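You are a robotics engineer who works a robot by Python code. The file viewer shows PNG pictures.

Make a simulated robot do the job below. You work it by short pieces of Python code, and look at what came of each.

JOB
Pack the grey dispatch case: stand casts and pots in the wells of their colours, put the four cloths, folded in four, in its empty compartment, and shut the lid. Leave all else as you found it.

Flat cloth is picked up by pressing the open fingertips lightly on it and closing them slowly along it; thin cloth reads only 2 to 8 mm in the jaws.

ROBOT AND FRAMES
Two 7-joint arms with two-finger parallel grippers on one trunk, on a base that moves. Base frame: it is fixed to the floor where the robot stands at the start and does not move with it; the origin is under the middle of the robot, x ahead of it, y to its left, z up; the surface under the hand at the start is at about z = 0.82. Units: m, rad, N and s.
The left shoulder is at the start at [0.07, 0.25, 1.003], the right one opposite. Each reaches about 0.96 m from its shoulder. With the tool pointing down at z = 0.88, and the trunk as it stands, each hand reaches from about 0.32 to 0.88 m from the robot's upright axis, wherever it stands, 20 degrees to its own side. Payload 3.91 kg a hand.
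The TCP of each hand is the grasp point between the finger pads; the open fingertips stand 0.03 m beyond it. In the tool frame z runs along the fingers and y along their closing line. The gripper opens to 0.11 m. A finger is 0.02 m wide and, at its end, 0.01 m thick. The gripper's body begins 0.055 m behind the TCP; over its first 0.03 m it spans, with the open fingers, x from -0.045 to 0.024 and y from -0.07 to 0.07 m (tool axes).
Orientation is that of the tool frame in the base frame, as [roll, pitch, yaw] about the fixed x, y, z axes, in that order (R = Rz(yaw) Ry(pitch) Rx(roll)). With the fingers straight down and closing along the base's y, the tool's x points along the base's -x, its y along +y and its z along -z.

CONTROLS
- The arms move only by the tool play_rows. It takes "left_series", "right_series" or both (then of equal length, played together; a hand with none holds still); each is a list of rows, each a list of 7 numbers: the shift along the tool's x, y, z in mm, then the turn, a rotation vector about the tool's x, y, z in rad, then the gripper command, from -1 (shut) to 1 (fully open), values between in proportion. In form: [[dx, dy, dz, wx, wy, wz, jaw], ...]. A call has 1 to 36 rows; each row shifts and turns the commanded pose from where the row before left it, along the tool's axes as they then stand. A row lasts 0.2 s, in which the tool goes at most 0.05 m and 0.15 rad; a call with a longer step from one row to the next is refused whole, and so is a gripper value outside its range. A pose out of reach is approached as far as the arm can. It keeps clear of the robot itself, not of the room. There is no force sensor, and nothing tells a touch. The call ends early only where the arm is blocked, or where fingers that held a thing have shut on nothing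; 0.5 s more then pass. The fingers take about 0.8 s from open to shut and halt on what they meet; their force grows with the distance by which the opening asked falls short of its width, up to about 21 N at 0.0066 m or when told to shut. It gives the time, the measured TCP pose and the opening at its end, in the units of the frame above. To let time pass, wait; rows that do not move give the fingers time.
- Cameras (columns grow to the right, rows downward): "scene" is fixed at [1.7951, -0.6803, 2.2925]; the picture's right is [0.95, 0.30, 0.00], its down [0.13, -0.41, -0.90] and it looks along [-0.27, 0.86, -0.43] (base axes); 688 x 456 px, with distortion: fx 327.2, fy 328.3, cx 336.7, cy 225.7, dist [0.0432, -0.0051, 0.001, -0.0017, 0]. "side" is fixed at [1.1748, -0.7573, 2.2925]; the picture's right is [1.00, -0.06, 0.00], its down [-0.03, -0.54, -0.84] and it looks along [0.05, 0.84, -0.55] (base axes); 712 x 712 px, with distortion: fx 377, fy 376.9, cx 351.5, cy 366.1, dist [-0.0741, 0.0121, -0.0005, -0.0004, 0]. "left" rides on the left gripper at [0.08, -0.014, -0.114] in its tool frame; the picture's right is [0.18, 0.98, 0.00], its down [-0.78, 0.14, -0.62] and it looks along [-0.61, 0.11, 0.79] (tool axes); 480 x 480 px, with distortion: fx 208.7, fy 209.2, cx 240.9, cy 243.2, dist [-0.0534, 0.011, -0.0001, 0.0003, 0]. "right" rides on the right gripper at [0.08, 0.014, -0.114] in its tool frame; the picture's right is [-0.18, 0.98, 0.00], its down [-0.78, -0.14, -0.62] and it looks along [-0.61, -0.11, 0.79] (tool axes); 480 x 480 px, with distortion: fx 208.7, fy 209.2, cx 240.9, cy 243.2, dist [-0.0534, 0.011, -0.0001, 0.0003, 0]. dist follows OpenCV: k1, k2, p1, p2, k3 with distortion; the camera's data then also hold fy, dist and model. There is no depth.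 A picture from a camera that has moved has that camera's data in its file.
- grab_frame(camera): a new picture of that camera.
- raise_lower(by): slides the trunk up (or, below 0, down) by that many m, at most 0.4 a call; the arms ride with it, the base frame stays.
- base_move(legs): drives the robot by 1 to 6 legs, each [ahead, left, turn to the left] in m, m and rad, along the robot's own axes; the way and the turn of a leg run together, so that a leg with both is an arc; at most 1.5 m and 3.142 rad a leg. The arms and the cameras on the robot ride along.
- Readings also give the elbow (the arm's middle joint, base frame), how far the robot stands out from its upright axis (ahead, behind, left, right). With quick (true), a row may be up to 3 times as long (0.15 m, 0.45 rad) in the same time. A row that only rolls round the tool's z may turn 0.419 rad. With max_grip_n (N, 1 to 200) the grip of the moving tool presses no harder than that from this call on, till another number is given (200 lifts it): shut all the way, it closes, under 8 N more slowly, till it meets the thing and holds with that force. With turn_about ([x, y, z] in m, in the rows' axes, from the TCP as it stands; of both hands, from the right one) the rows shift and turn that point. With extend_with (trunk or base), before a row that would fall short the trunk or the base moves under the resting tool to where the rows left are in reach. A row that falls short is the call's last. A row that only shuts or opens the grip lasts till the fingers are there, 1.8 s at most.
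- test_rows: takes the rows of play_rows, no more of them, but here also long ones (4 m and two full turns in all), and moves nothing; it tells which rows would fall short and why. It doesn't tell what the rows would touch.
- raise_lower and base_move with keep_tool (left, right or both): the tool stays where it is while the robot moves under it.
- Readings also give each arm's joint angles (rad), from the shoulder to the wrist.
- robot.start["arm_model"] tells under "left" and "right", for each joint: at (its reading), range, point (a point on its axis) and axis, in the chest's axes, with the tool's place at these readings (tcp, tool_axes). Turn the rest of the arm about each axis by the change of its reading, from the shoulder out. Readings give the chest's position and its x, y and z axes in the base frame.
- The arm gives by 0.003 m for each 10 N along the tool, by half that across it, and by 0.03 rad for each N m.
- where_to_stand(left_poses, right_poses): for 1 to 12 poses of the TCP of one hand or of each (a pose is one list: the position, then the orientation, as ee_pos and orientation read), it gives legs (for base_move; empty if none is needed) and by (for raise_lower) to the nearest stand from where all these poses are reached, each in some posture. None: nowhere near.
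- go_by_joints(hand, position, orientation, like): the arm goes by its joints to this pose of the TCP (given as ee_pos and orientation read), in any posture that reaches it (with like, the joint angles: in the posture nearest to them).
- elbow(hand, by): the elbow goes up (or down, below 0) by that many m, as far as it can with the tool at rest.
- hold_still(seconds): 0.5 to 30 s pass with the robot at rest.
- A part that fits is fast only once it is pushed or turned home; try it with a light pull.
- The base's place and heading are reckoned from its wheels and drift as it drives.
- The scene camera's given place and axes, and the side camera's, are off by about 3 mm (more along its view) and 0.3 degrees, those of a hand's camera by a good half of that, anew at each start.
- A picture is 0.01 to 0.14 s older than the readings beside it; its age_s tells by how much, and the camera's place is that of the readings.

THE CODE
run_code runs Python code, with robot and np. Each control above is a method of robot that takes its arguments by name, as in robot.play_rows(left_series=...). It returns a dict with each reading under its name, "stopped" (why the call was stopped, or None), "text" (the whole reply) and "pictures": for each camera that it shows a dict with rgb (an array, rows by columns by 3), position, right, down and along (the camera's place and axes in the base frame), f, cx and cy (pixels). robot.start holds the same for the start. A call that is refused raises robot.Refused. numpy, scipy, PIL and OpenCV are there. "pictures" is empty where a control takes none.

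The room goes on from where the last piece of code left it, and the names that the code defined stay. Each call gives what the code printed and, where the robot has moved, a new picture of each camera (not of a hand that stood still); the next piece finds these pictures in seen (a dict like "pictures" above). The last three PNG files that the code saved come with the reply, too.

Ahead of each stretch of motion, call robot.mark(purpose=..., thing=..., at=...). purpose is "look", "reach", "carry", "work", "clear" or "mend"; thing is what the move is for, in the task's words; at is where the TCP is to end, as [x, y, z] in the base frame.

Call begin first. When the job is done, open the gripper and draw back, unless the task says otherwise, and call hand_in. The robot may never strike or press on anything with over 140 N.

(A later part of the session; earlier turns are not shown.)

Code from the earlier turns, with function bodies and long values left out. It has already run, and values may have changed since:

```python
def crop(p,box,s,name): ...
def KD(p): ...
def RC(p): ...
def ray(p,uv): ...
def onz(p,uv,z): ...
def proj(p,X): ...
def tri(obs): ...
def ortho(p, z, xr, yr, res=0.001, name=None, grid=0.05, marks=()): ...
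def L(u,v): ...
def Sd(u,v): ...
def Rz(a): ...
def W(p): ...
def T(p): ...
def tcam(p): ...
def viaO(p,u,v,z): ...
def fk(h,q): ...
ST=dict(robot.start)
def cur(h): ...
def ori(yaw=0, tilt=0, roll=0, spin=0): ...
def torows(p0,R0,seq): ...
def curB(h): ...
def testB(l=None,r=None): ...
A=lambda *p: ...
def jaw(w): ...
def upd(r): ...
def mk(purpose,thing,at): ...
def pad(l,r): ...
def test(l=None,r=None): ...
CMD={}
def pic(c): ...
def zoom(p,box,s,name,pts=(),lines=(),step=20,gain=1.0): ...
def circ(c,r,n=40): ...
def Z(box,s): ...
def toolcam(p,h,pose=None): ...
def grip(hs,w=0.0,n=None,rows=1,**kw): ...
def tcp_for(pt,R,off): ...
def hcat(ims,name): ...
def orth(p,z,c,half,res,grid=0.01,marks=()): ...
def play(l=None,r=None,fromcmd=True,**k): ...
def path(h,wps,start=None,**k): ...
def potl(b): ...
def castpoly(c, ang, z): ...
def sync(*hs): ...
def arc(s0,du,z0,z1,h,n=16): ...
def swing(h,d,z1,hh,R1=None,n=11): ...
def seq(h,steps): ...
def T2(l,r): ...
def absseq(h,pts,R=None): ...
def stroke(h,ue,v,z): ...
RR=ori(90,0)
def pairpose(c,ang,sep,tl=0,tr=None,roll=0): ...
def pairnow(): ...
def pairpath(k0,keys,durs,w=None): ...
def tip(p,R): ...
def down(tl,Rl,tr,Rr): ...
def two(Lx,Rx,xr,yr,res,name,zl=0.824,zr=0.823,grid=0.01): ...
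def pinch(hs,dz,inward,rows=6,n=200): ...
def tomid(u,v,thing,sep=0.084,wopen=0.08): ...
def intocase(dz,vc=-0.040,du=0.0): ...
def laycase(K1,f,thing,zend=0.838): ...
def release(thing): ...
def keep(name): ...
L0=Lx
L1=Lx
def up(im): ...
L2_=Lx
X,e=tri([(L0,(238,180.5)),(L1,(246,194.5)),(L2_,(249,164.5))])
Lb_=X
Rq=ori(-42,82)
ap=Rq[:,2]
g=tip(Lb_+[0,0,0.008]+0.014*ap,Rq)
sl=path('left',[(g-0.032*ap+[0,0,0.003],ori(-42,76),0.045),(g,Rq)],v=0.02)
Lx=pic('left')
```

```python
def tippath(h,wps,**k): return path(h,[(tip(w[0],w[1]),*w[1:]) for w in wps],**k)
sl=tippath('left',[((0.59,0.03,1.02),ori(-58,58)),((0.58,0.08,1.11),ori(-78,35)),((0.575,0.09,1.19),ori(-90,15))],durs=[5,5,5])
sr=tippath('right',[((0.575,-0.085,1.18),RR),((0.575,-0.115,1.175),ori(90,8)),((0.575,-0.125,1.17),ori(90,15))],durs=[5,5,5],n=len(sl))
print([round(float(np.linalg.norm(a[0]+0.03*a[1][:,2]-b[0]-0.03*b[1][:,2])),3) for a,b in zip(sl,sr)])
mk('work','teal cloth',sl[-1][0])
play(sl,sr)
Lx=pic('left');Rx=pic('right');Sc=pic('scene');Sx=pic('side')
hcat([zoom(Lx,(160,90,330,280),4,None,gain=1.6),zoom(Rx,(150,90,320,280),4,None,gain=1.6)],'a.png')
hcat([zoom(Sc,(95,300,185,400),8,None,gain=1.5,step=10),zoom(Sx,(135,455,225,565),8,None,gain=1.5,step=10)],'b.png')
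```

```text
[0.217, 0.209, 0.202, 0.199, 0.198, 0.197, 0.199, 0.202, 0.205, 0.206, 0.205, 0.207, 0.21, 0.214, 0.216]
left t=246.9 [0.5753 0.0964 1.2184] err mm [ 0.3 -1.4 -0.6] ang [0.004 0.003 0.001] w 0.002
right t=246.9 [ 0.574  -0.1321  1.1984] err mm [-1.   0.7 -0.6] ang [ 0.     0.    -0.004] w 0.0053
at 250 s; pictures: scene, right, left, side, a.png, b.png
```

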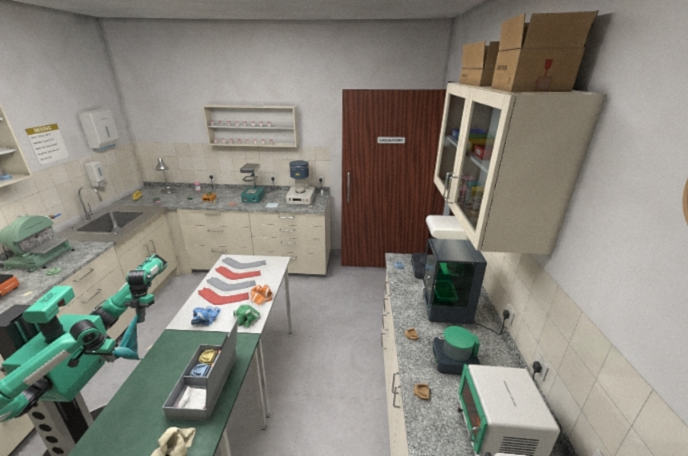

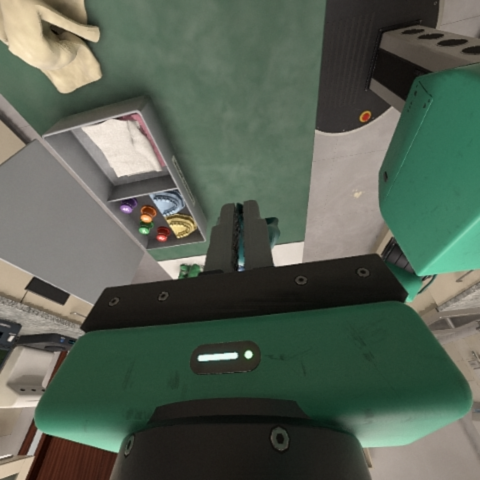

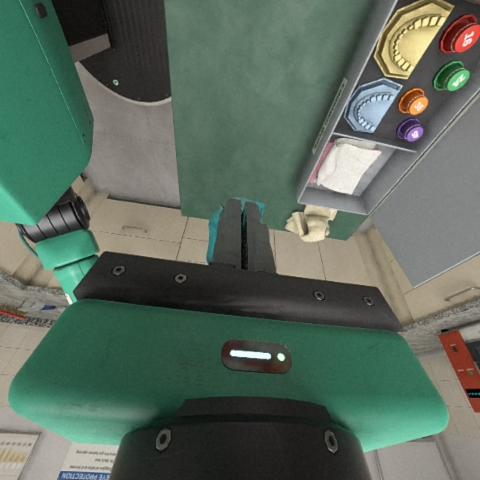

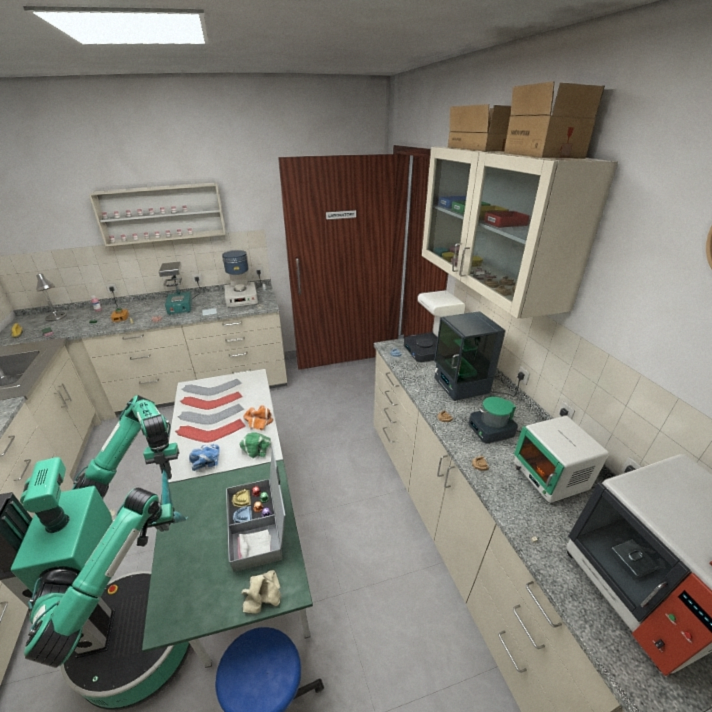

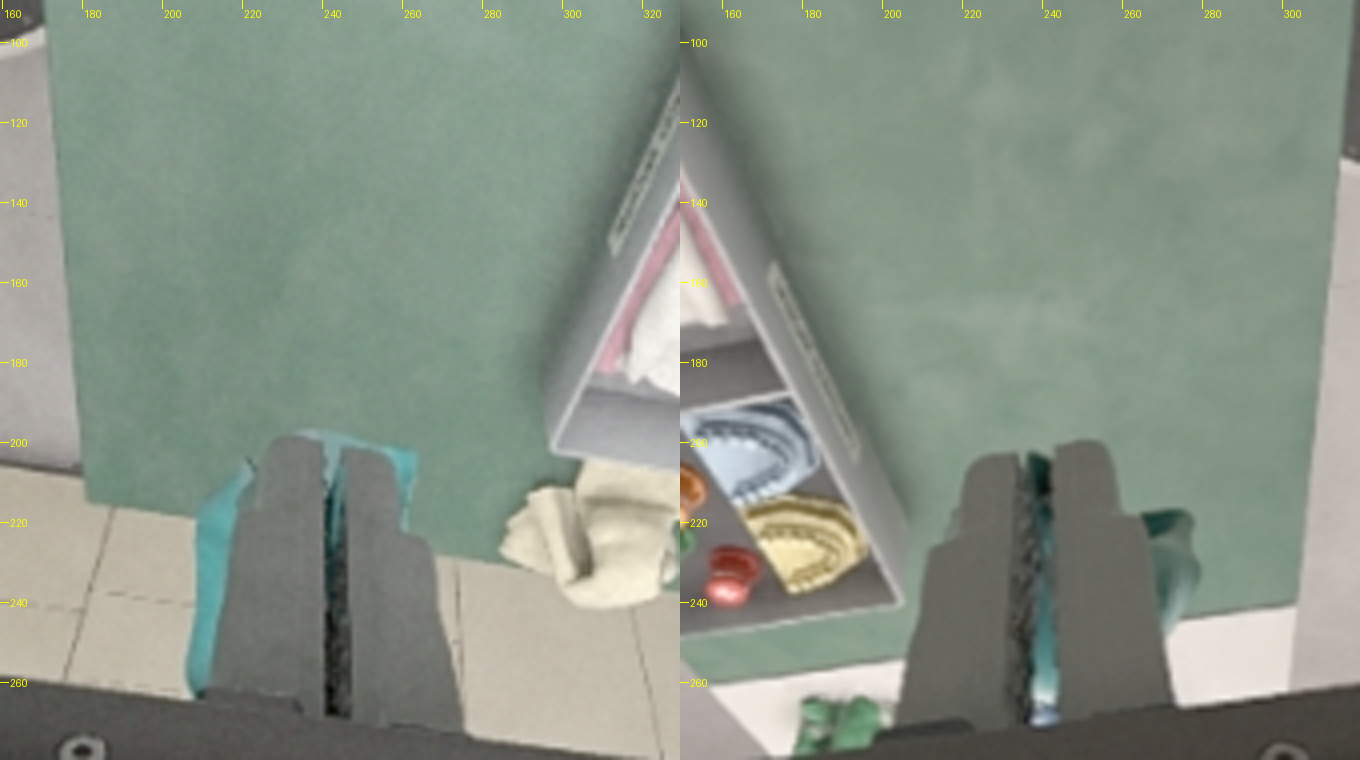

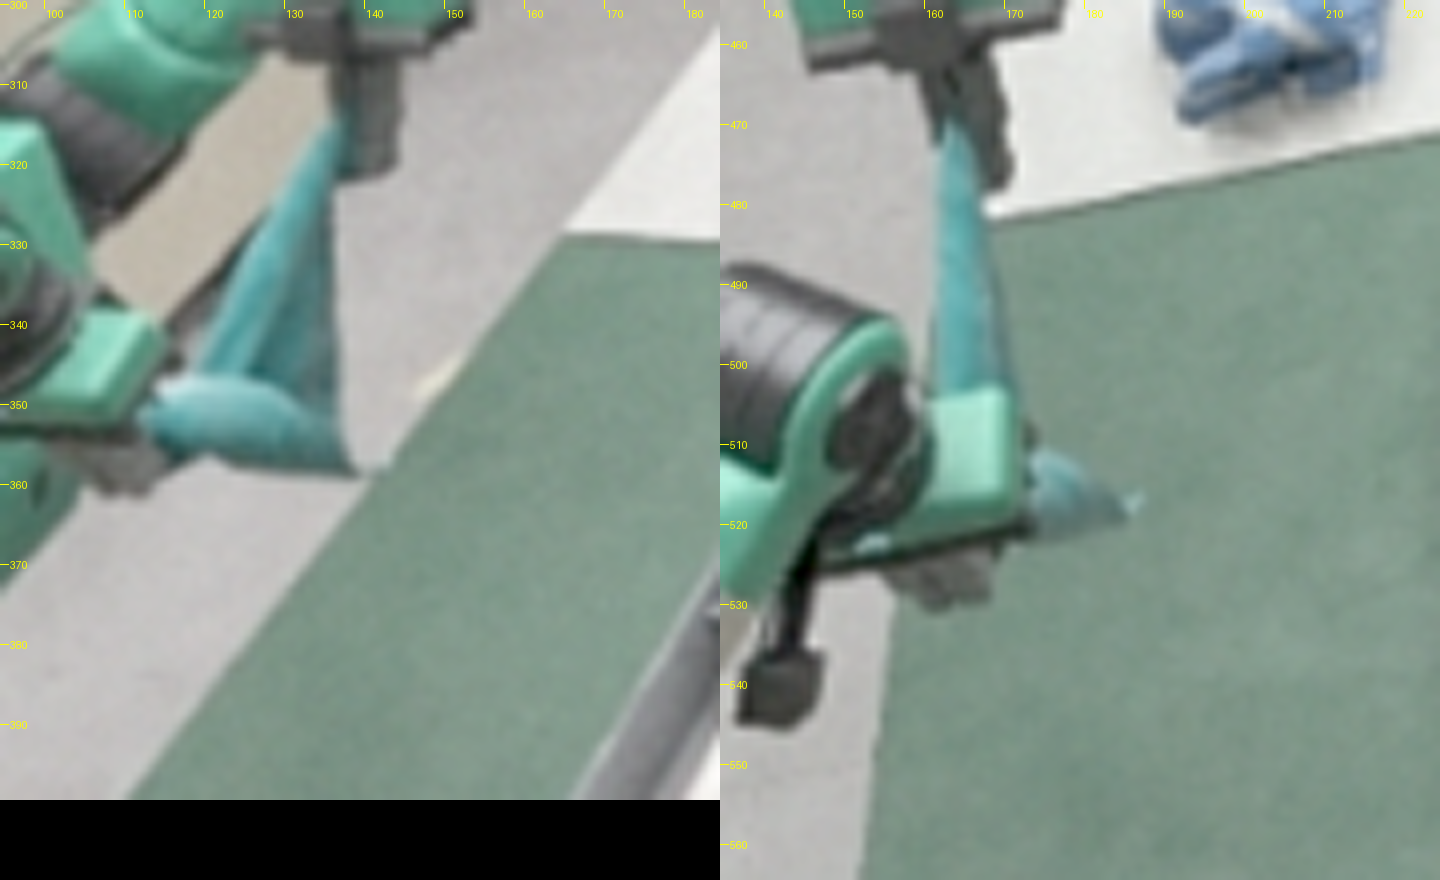

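```python
sr=tippath('right',[((0.575,-0.135,1.172),ori(90,17),0.04),((0.575,-0.17,1.14),ori(90,32),0.06),((0.575,-0.15,1.02),ori(90,55),0.06)],durs=[3,4,5])
sl=tippath('left',[((0.575,0.088,1.195),ori(-90,14)),((0.575,0.06,1.21),ori(-90,8)),((0.575,0.04,1.215),ori(-90,0))],durs=[3,4,5],n=len(sr))
mk('work','teal cloth',sr[-1][0])
play(sl,sr)
Lx=pic('left');Rx=pic('right');Sc=pic('scene');Sx=pic('side')
print(ST['left_joint angles'],ST['right_joint angles'])
hcat([zoom(Lx,(170,110,310,280),5,None,gain=1.6),zoom(Rx,(160,110,310,280),5,None,gain=1.6)],'a.png')
hcat([zoom(Sc,(105,305,185,405),8,None,gain=1.5,step=10),zoom(Sx,(145,460,225,565),8,None,gain=1.5,step=10)],'b.png')
```

```text
left t=252.5 [0.5755 0.0377 1.2443] err mm [ 0.5 -2.3 -0.7] ang [0.007 0.    0.   ] w 0.002
right t=252.5 [ 0.5742 -0.1746  1.0369] err mm [-0.8 -0.  -0.3] ang [-0.002 -0.006 -0.001] w 0.0584
[2.435, 0.176, -1.639, 1.255, 2.37, -1.897, -0.387] [2.15, 1.244, -1.843, 2.018, -0.571, 1.082, 2.22]
at 255 s; pictures: scene, right, left, side, a.png, b.png
```

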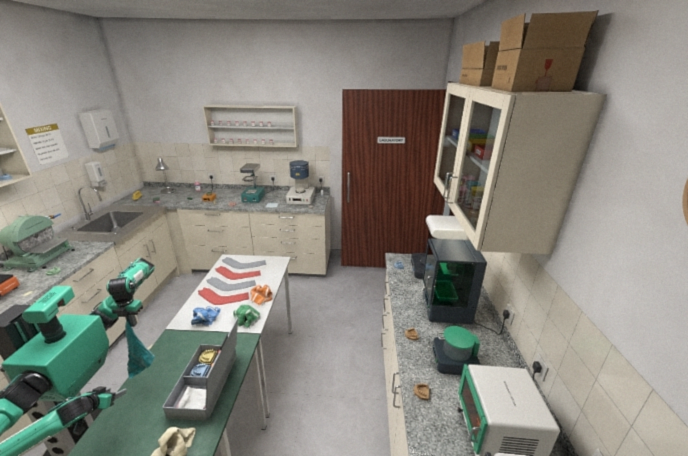

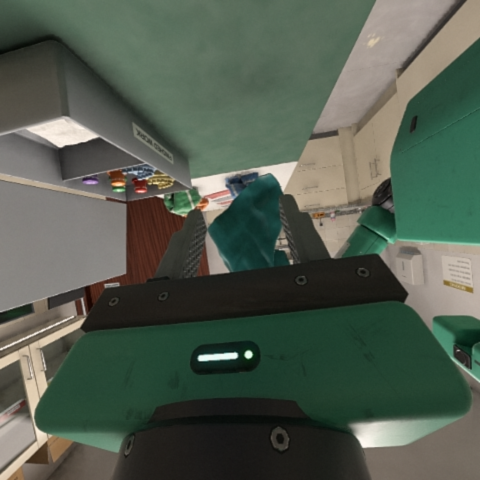

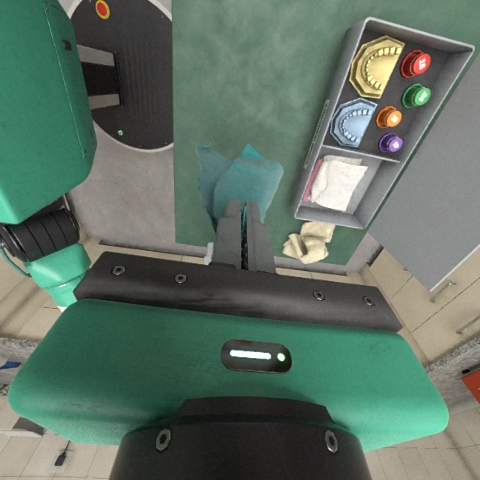

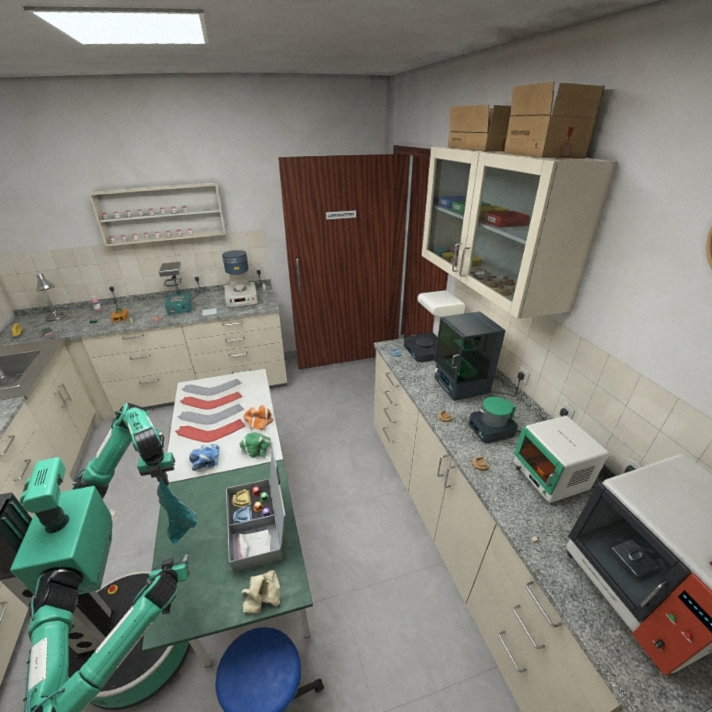

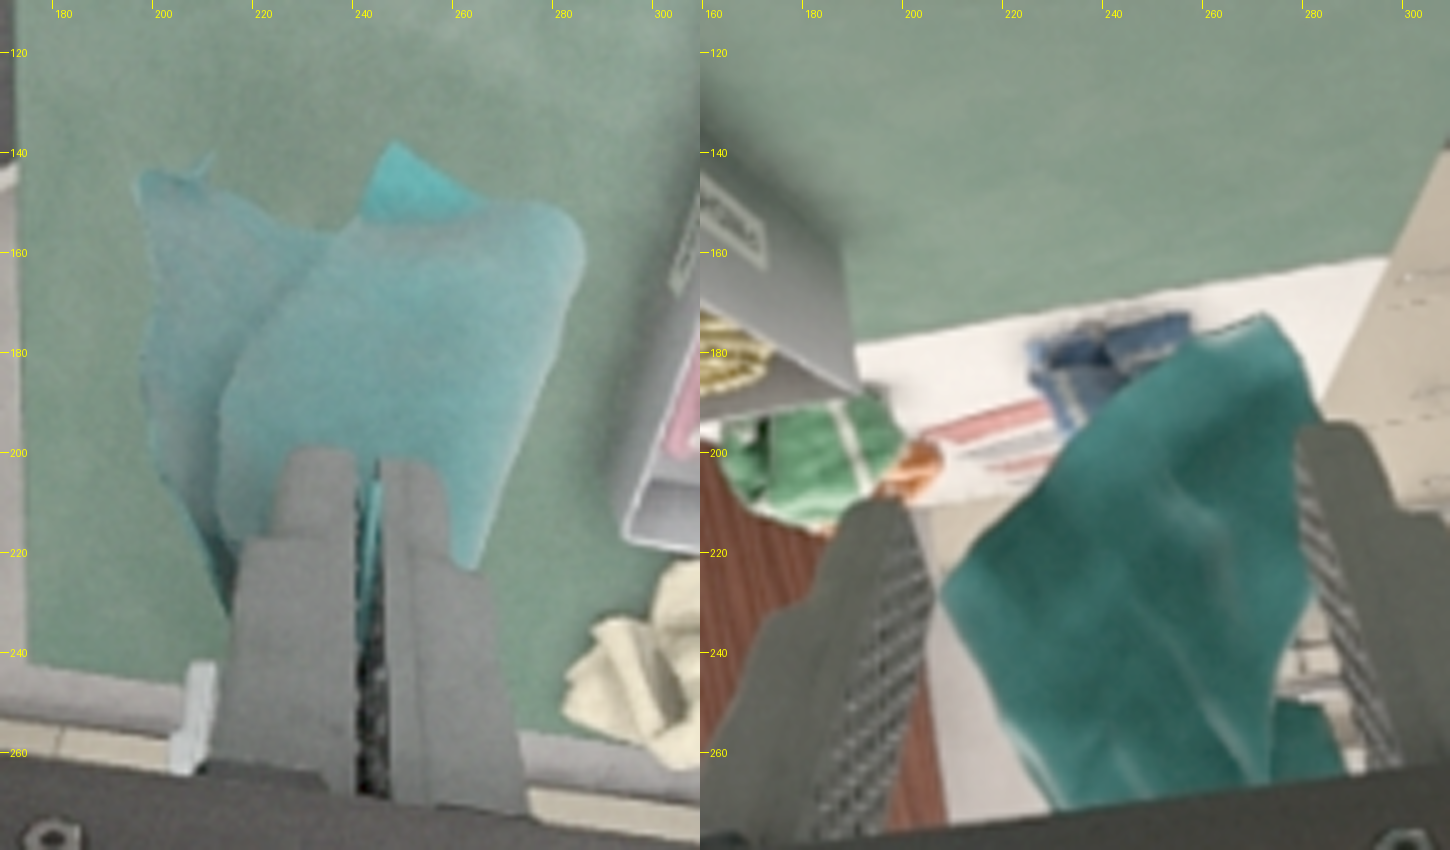

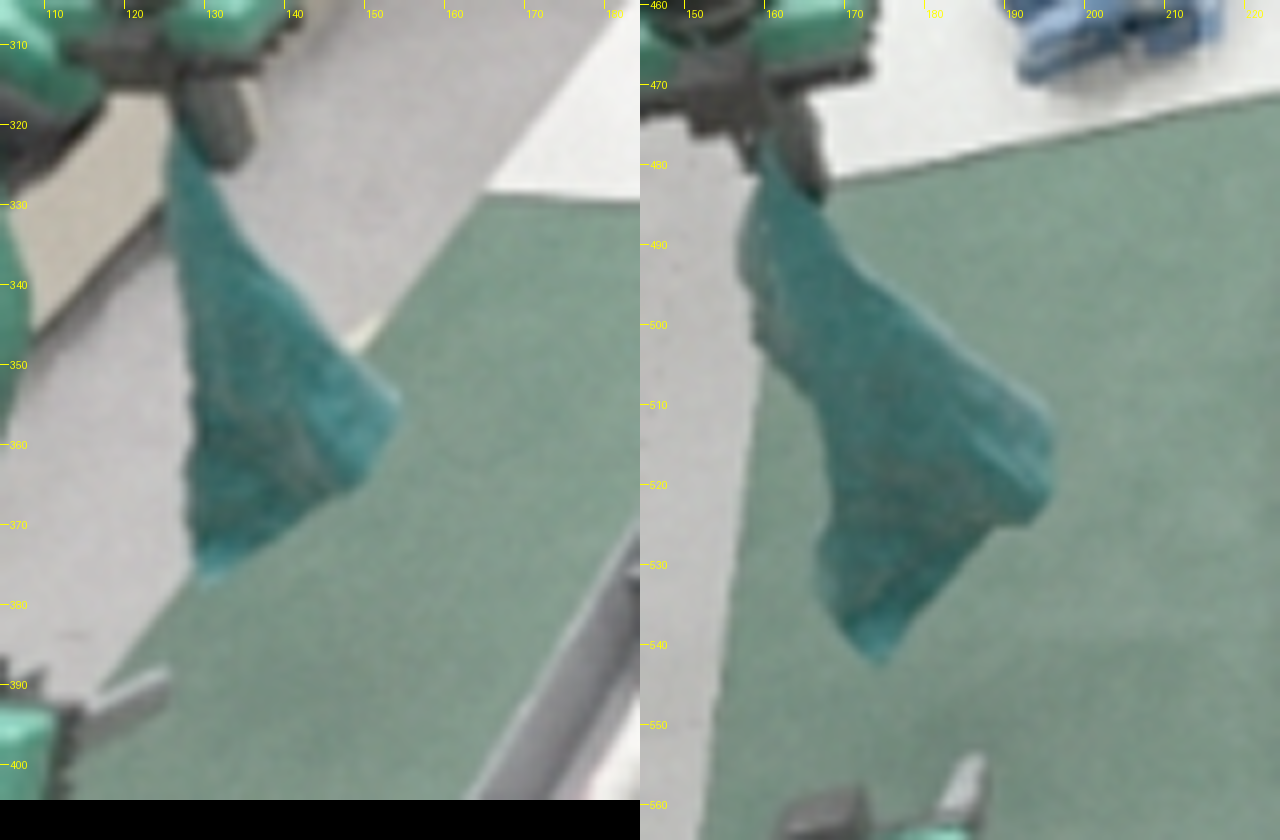

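```python
Lx,Rx,Sc,Sx=pic('left'),pic('right'),pic('scene'),pic('side')
hcat([zoom(Lx,(0,0,480,480),2,None,step=40,gain=1.2),zoom(Rx,(0,0,480,480),2,None,step=40,gain=1.2)],'/tmp/a.png')
hcat([zoom(Sc,(60,260,300,456),4,None,gain=1.2),zoom(Sx,(90,400,330,640),3.3,None,gain=1.2)],'/tmp/b.png')
print(cur('left'),cur('right'))
```

```text
(array([0.57551363, 0.03769227, 1.2443    ]), array([[-2.03668214e-04,  9.99999896e-01, -4.08772091e-04],
       [ 9.99975479e-01,  2.06524588e-04,  6.99985914e-03],
       [ 6.99994283e-03, -4.07336419e-04, -9.99975417e-01]])) (array([ 0.5741943 , -0.17460366,  1.0369    ]), array([[ 4.48406823e-03, -9.99981064e-01,  4.21482628e-03],
       [-5.75139741e-01,  8.69009143e-04,  8.18054719e-01],
       [-8.18042891e-01, -6.09232727e-03, -5.75124954e-01]]))
at 255 s; pictures: a.png, b.png
```

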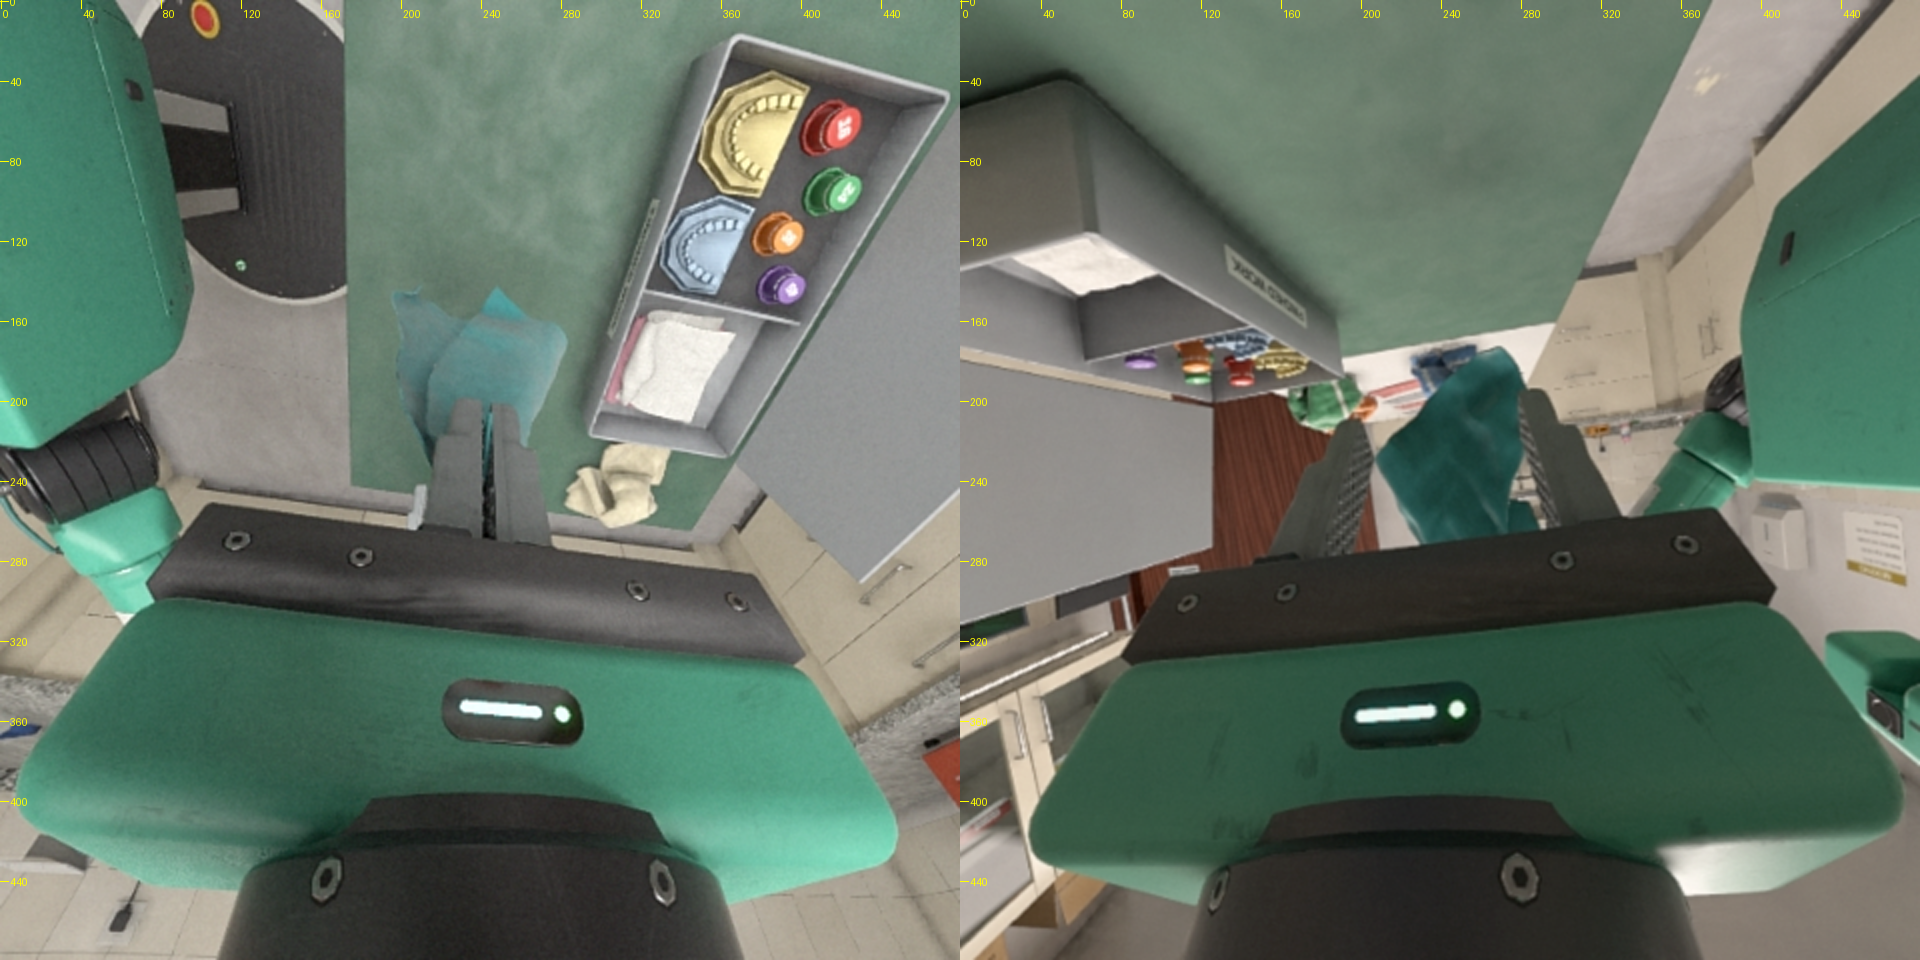

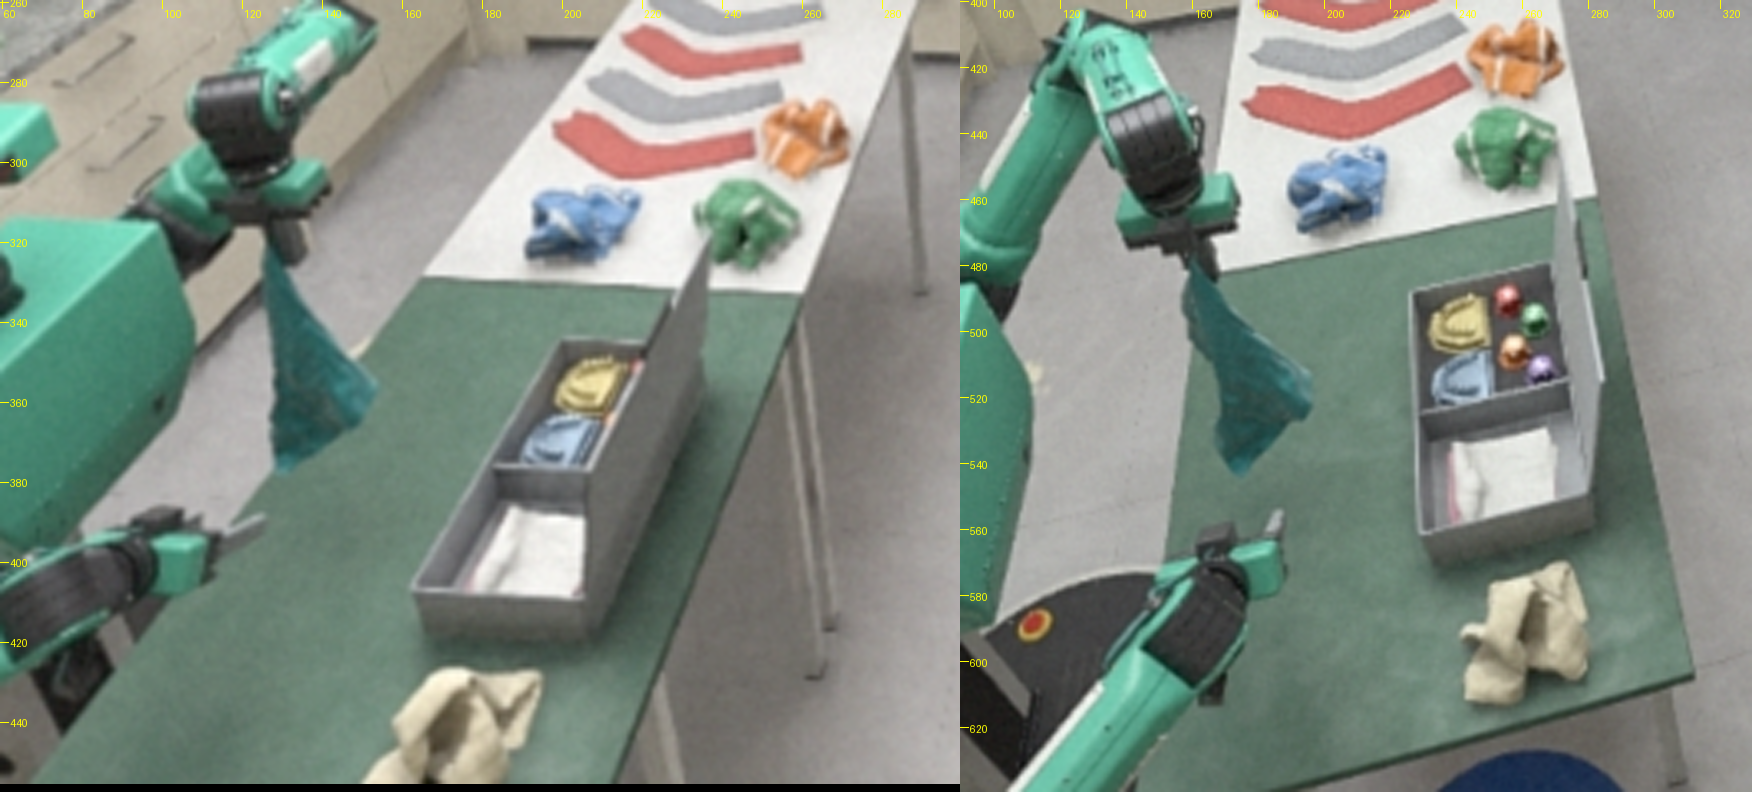

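```python
hcat([zoom(Lx,(180,125,300,245),8,None,step=10,gain=1.0),zoom(Rx,(190,160,310,280),8,None,step=10,gain=1.6)],'/tmp/a.png')
hcat([zoom(Sc,(105,305,175,385),11,None,step=10,gain=1.3),zoom(Sx,(140,470,215,550),11,None,step=10,gain=1.3)],'/tmp/b.png')
```

```text
at 255 s; pictures: a.png, b.png
```

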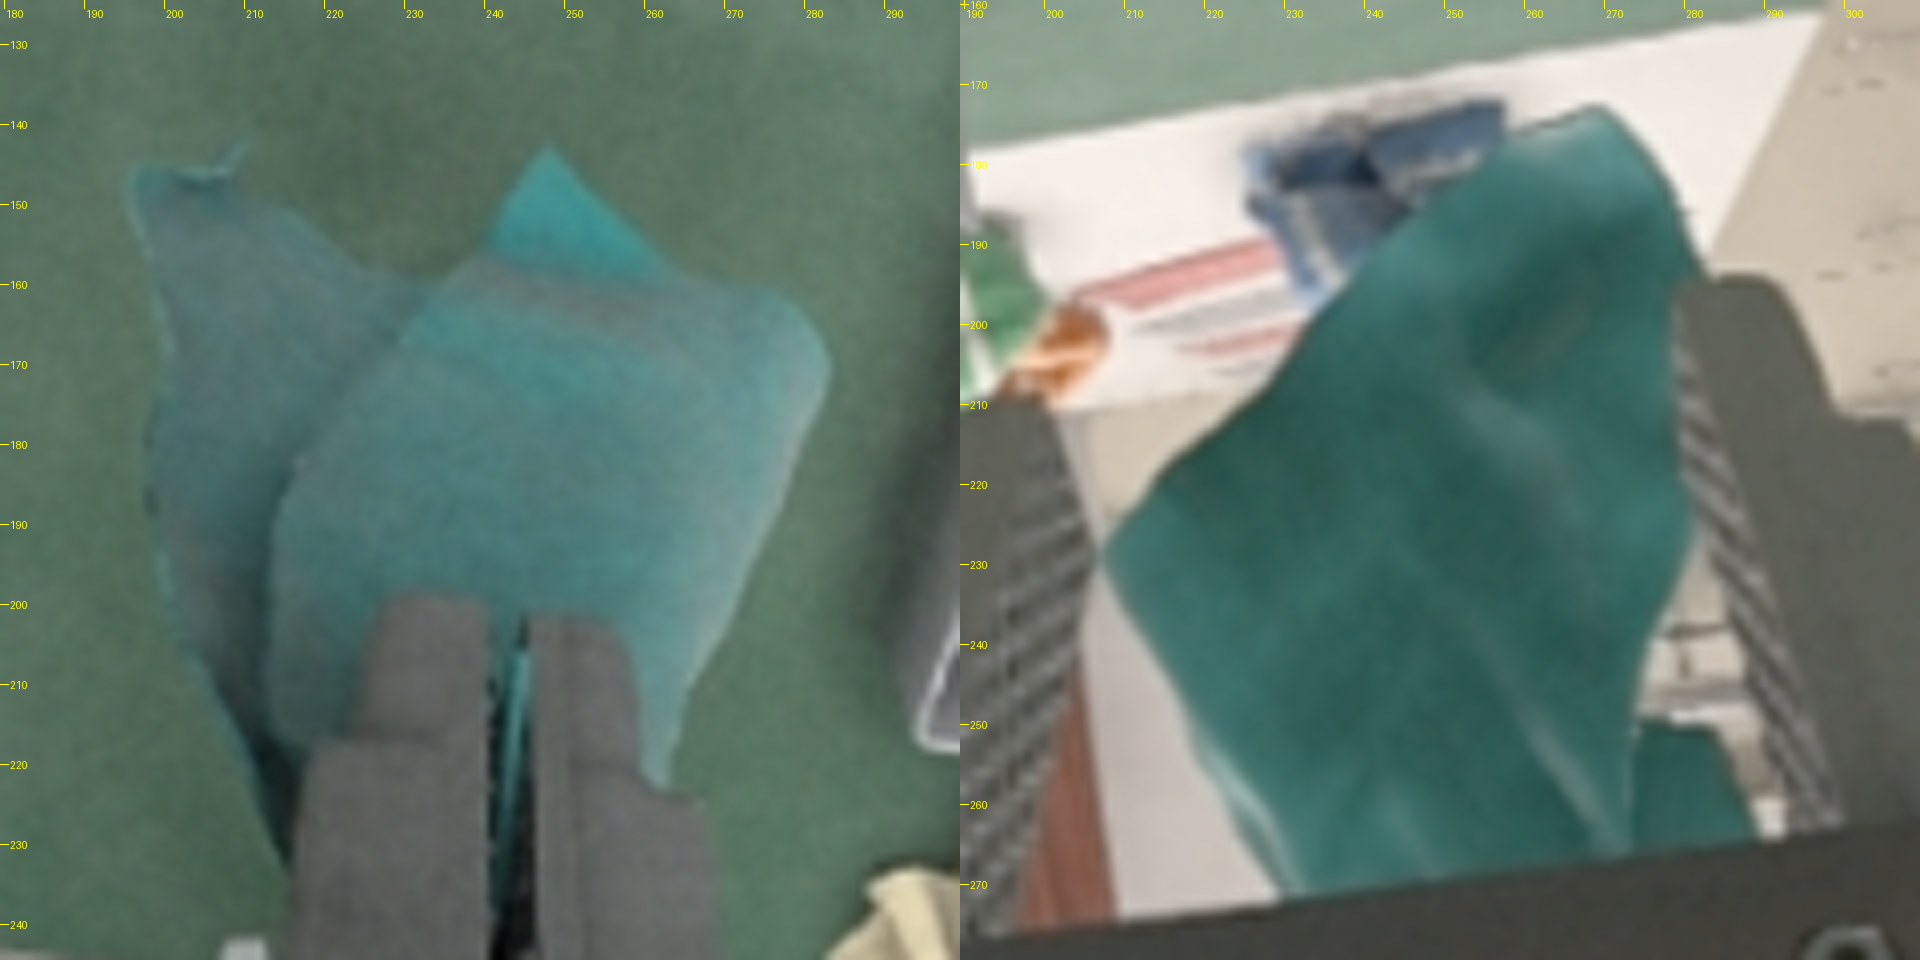

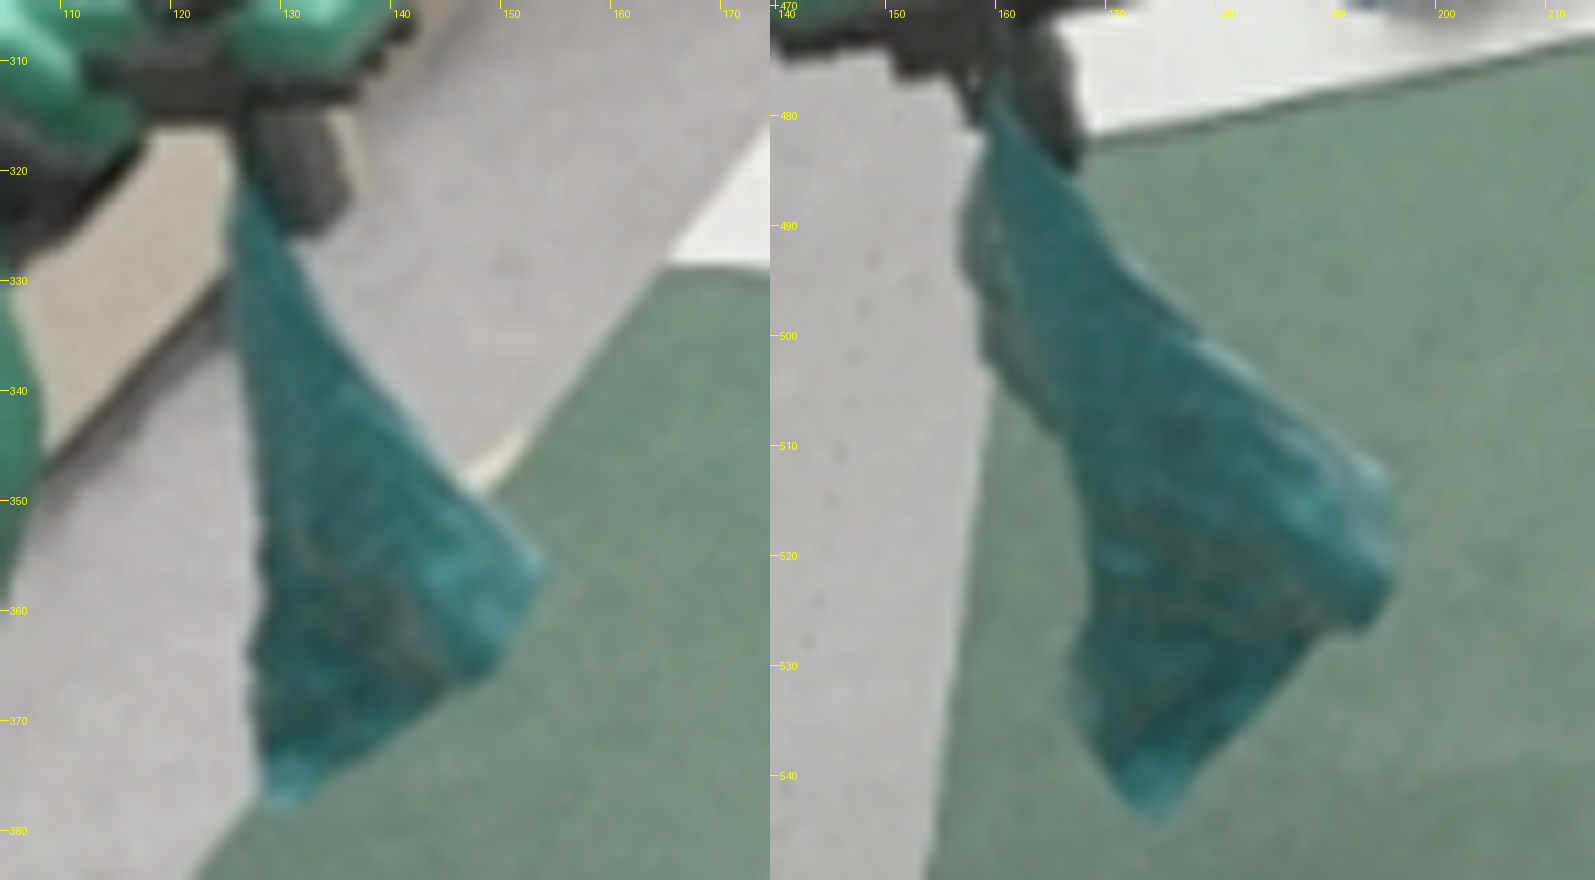

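```python
print(tri([(Lx,(197,147)),(Rx,(269,172.5)),(Sc,(129.5,378)),(Sx,(174,544))]))
print(tri([(Lx,(283,170)),(Rx,(207,229)),(Sc,(154,356)),(Sx,(196,517))]))
for z in (1.04,1.02,1.0,0.98,0.96):
    B=onz(Lx,(248,143),z); print(z,B.round(3),np.linalg.norm(B-[0.5755,0.035,1.235]).round(3),proj(Rx,B).round(),proj(Sx,B).round(),proj(Sc,B).round())
print(ST['right_joints'] if 'right_joints' in ST else [k for k in ST])
```

```text
(array([ 0.52128172, -0.00674483,  0.93859625]), [array([12.3, 10.5]), array([ 10.5, -13.5]), array([ 1.8, -1.2]), array([-4.1, -4.5])])
(array([0.64217891, 0.01898821, 1.02823733]), [array([-3. ,  0.8]), array([4.1, 3.8]), array([1. , 3.9]), array([ 0.3, -3.5])])
1.04 [0.583 0.052 1.04 ] 0.196 [249. 235.] [180. 508.] [147. 352.]
1.02 [0.585 0.048 1.02 ] 0.216 [247. 223.] [182. 512.] [147. 356.]
1.0 [0.586 0.045 1.   ] 0.235 [244. 212.] [184. 516.] [148. 359.]
0.98 [0.587 0.041 0.98 ] 0.255 [242. 200.] [185. 519.] [149. 363.]
0.96 [0.589 0.037 0.96 ] 0.275 [239. 188.] [187. 523.] [150. 367.]
['stopped', 'text', 'time_s', 'left_ee_pos', 'left_orientation', 'left_gripper_width', 'left_joint angles', 'left_elbow', 'right_ee_pos', 'right_orientation', 'right_gripper_width', 'right_joint angles', 'right_elbow', 'trunk travel left (down, up)', 'robot x, y, heading', 'stands out', 'chest position', 'chest axes', 'pictures', 'arm_model', "right joints allow a turn about the tool's z of", "left joints allow a turn about the tool's z of", 'taken']
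at 255 s; pictures: none, as the robot has not moved
```

```python
sync('left','right')
pl=CMD['left'][0]
sl=path('left',[(pl+[0,0,0.0],ori(-45,0)),(pl,ori(0,0))],durs=[7,7])
sr=path('right',[([0.566,-0.085,1.02],ori(90,76),0.045)],n=len(sl))
print(len(sl),len(sr),test(sl,sr))
mk('reach','free corner of the teal cloth',[0.566,-0.085,1.02])
play(sl,sr)
import time; time.sleep(1.0)
Lx,Rx,Sc,Sx=pic('left'),pic('right'),pic('scene'),pic('side')
hcat([zoom(Lx,(165,100,325,260),6,None,step=10,gain=1.0),zoom(Rx,(140,80,340,280),4.8,None,step=10,gain=1.6)],'/tmp/a.png')
hcat([zoom(Sc,(95,305,185,395),10,None,step=10,gain=1.3),zoom(Sx,(130,470,220,560),10,None,step=10,gain=1.3)],'/tmp/b.png')
print(ST['left_joint angles'],ST['right_joint angles'])
```

```text
14 14 every row is in reach
left t=258.4 [0.5753 0.0374 1.2443] err mm [-0.2 -0.3  0. ] ang [-0.001 -0.002 -0.001] w 0.002
right t=258.4 [ 0.5669 -0.0851  1.0203] err mm [ 0.9 -0.1  0.3] ang [-0.002  0.008  0.003] w 0.0464
[2.608, 0.141, -1.92, 1.257, 2.578, -1.775, 1.028] [1.911, 1.176, -1.777, 2.14, -0.269, 0.67, 1.941]
at 260 s; pictures: scene, right, left, side, a.png, b.png
```

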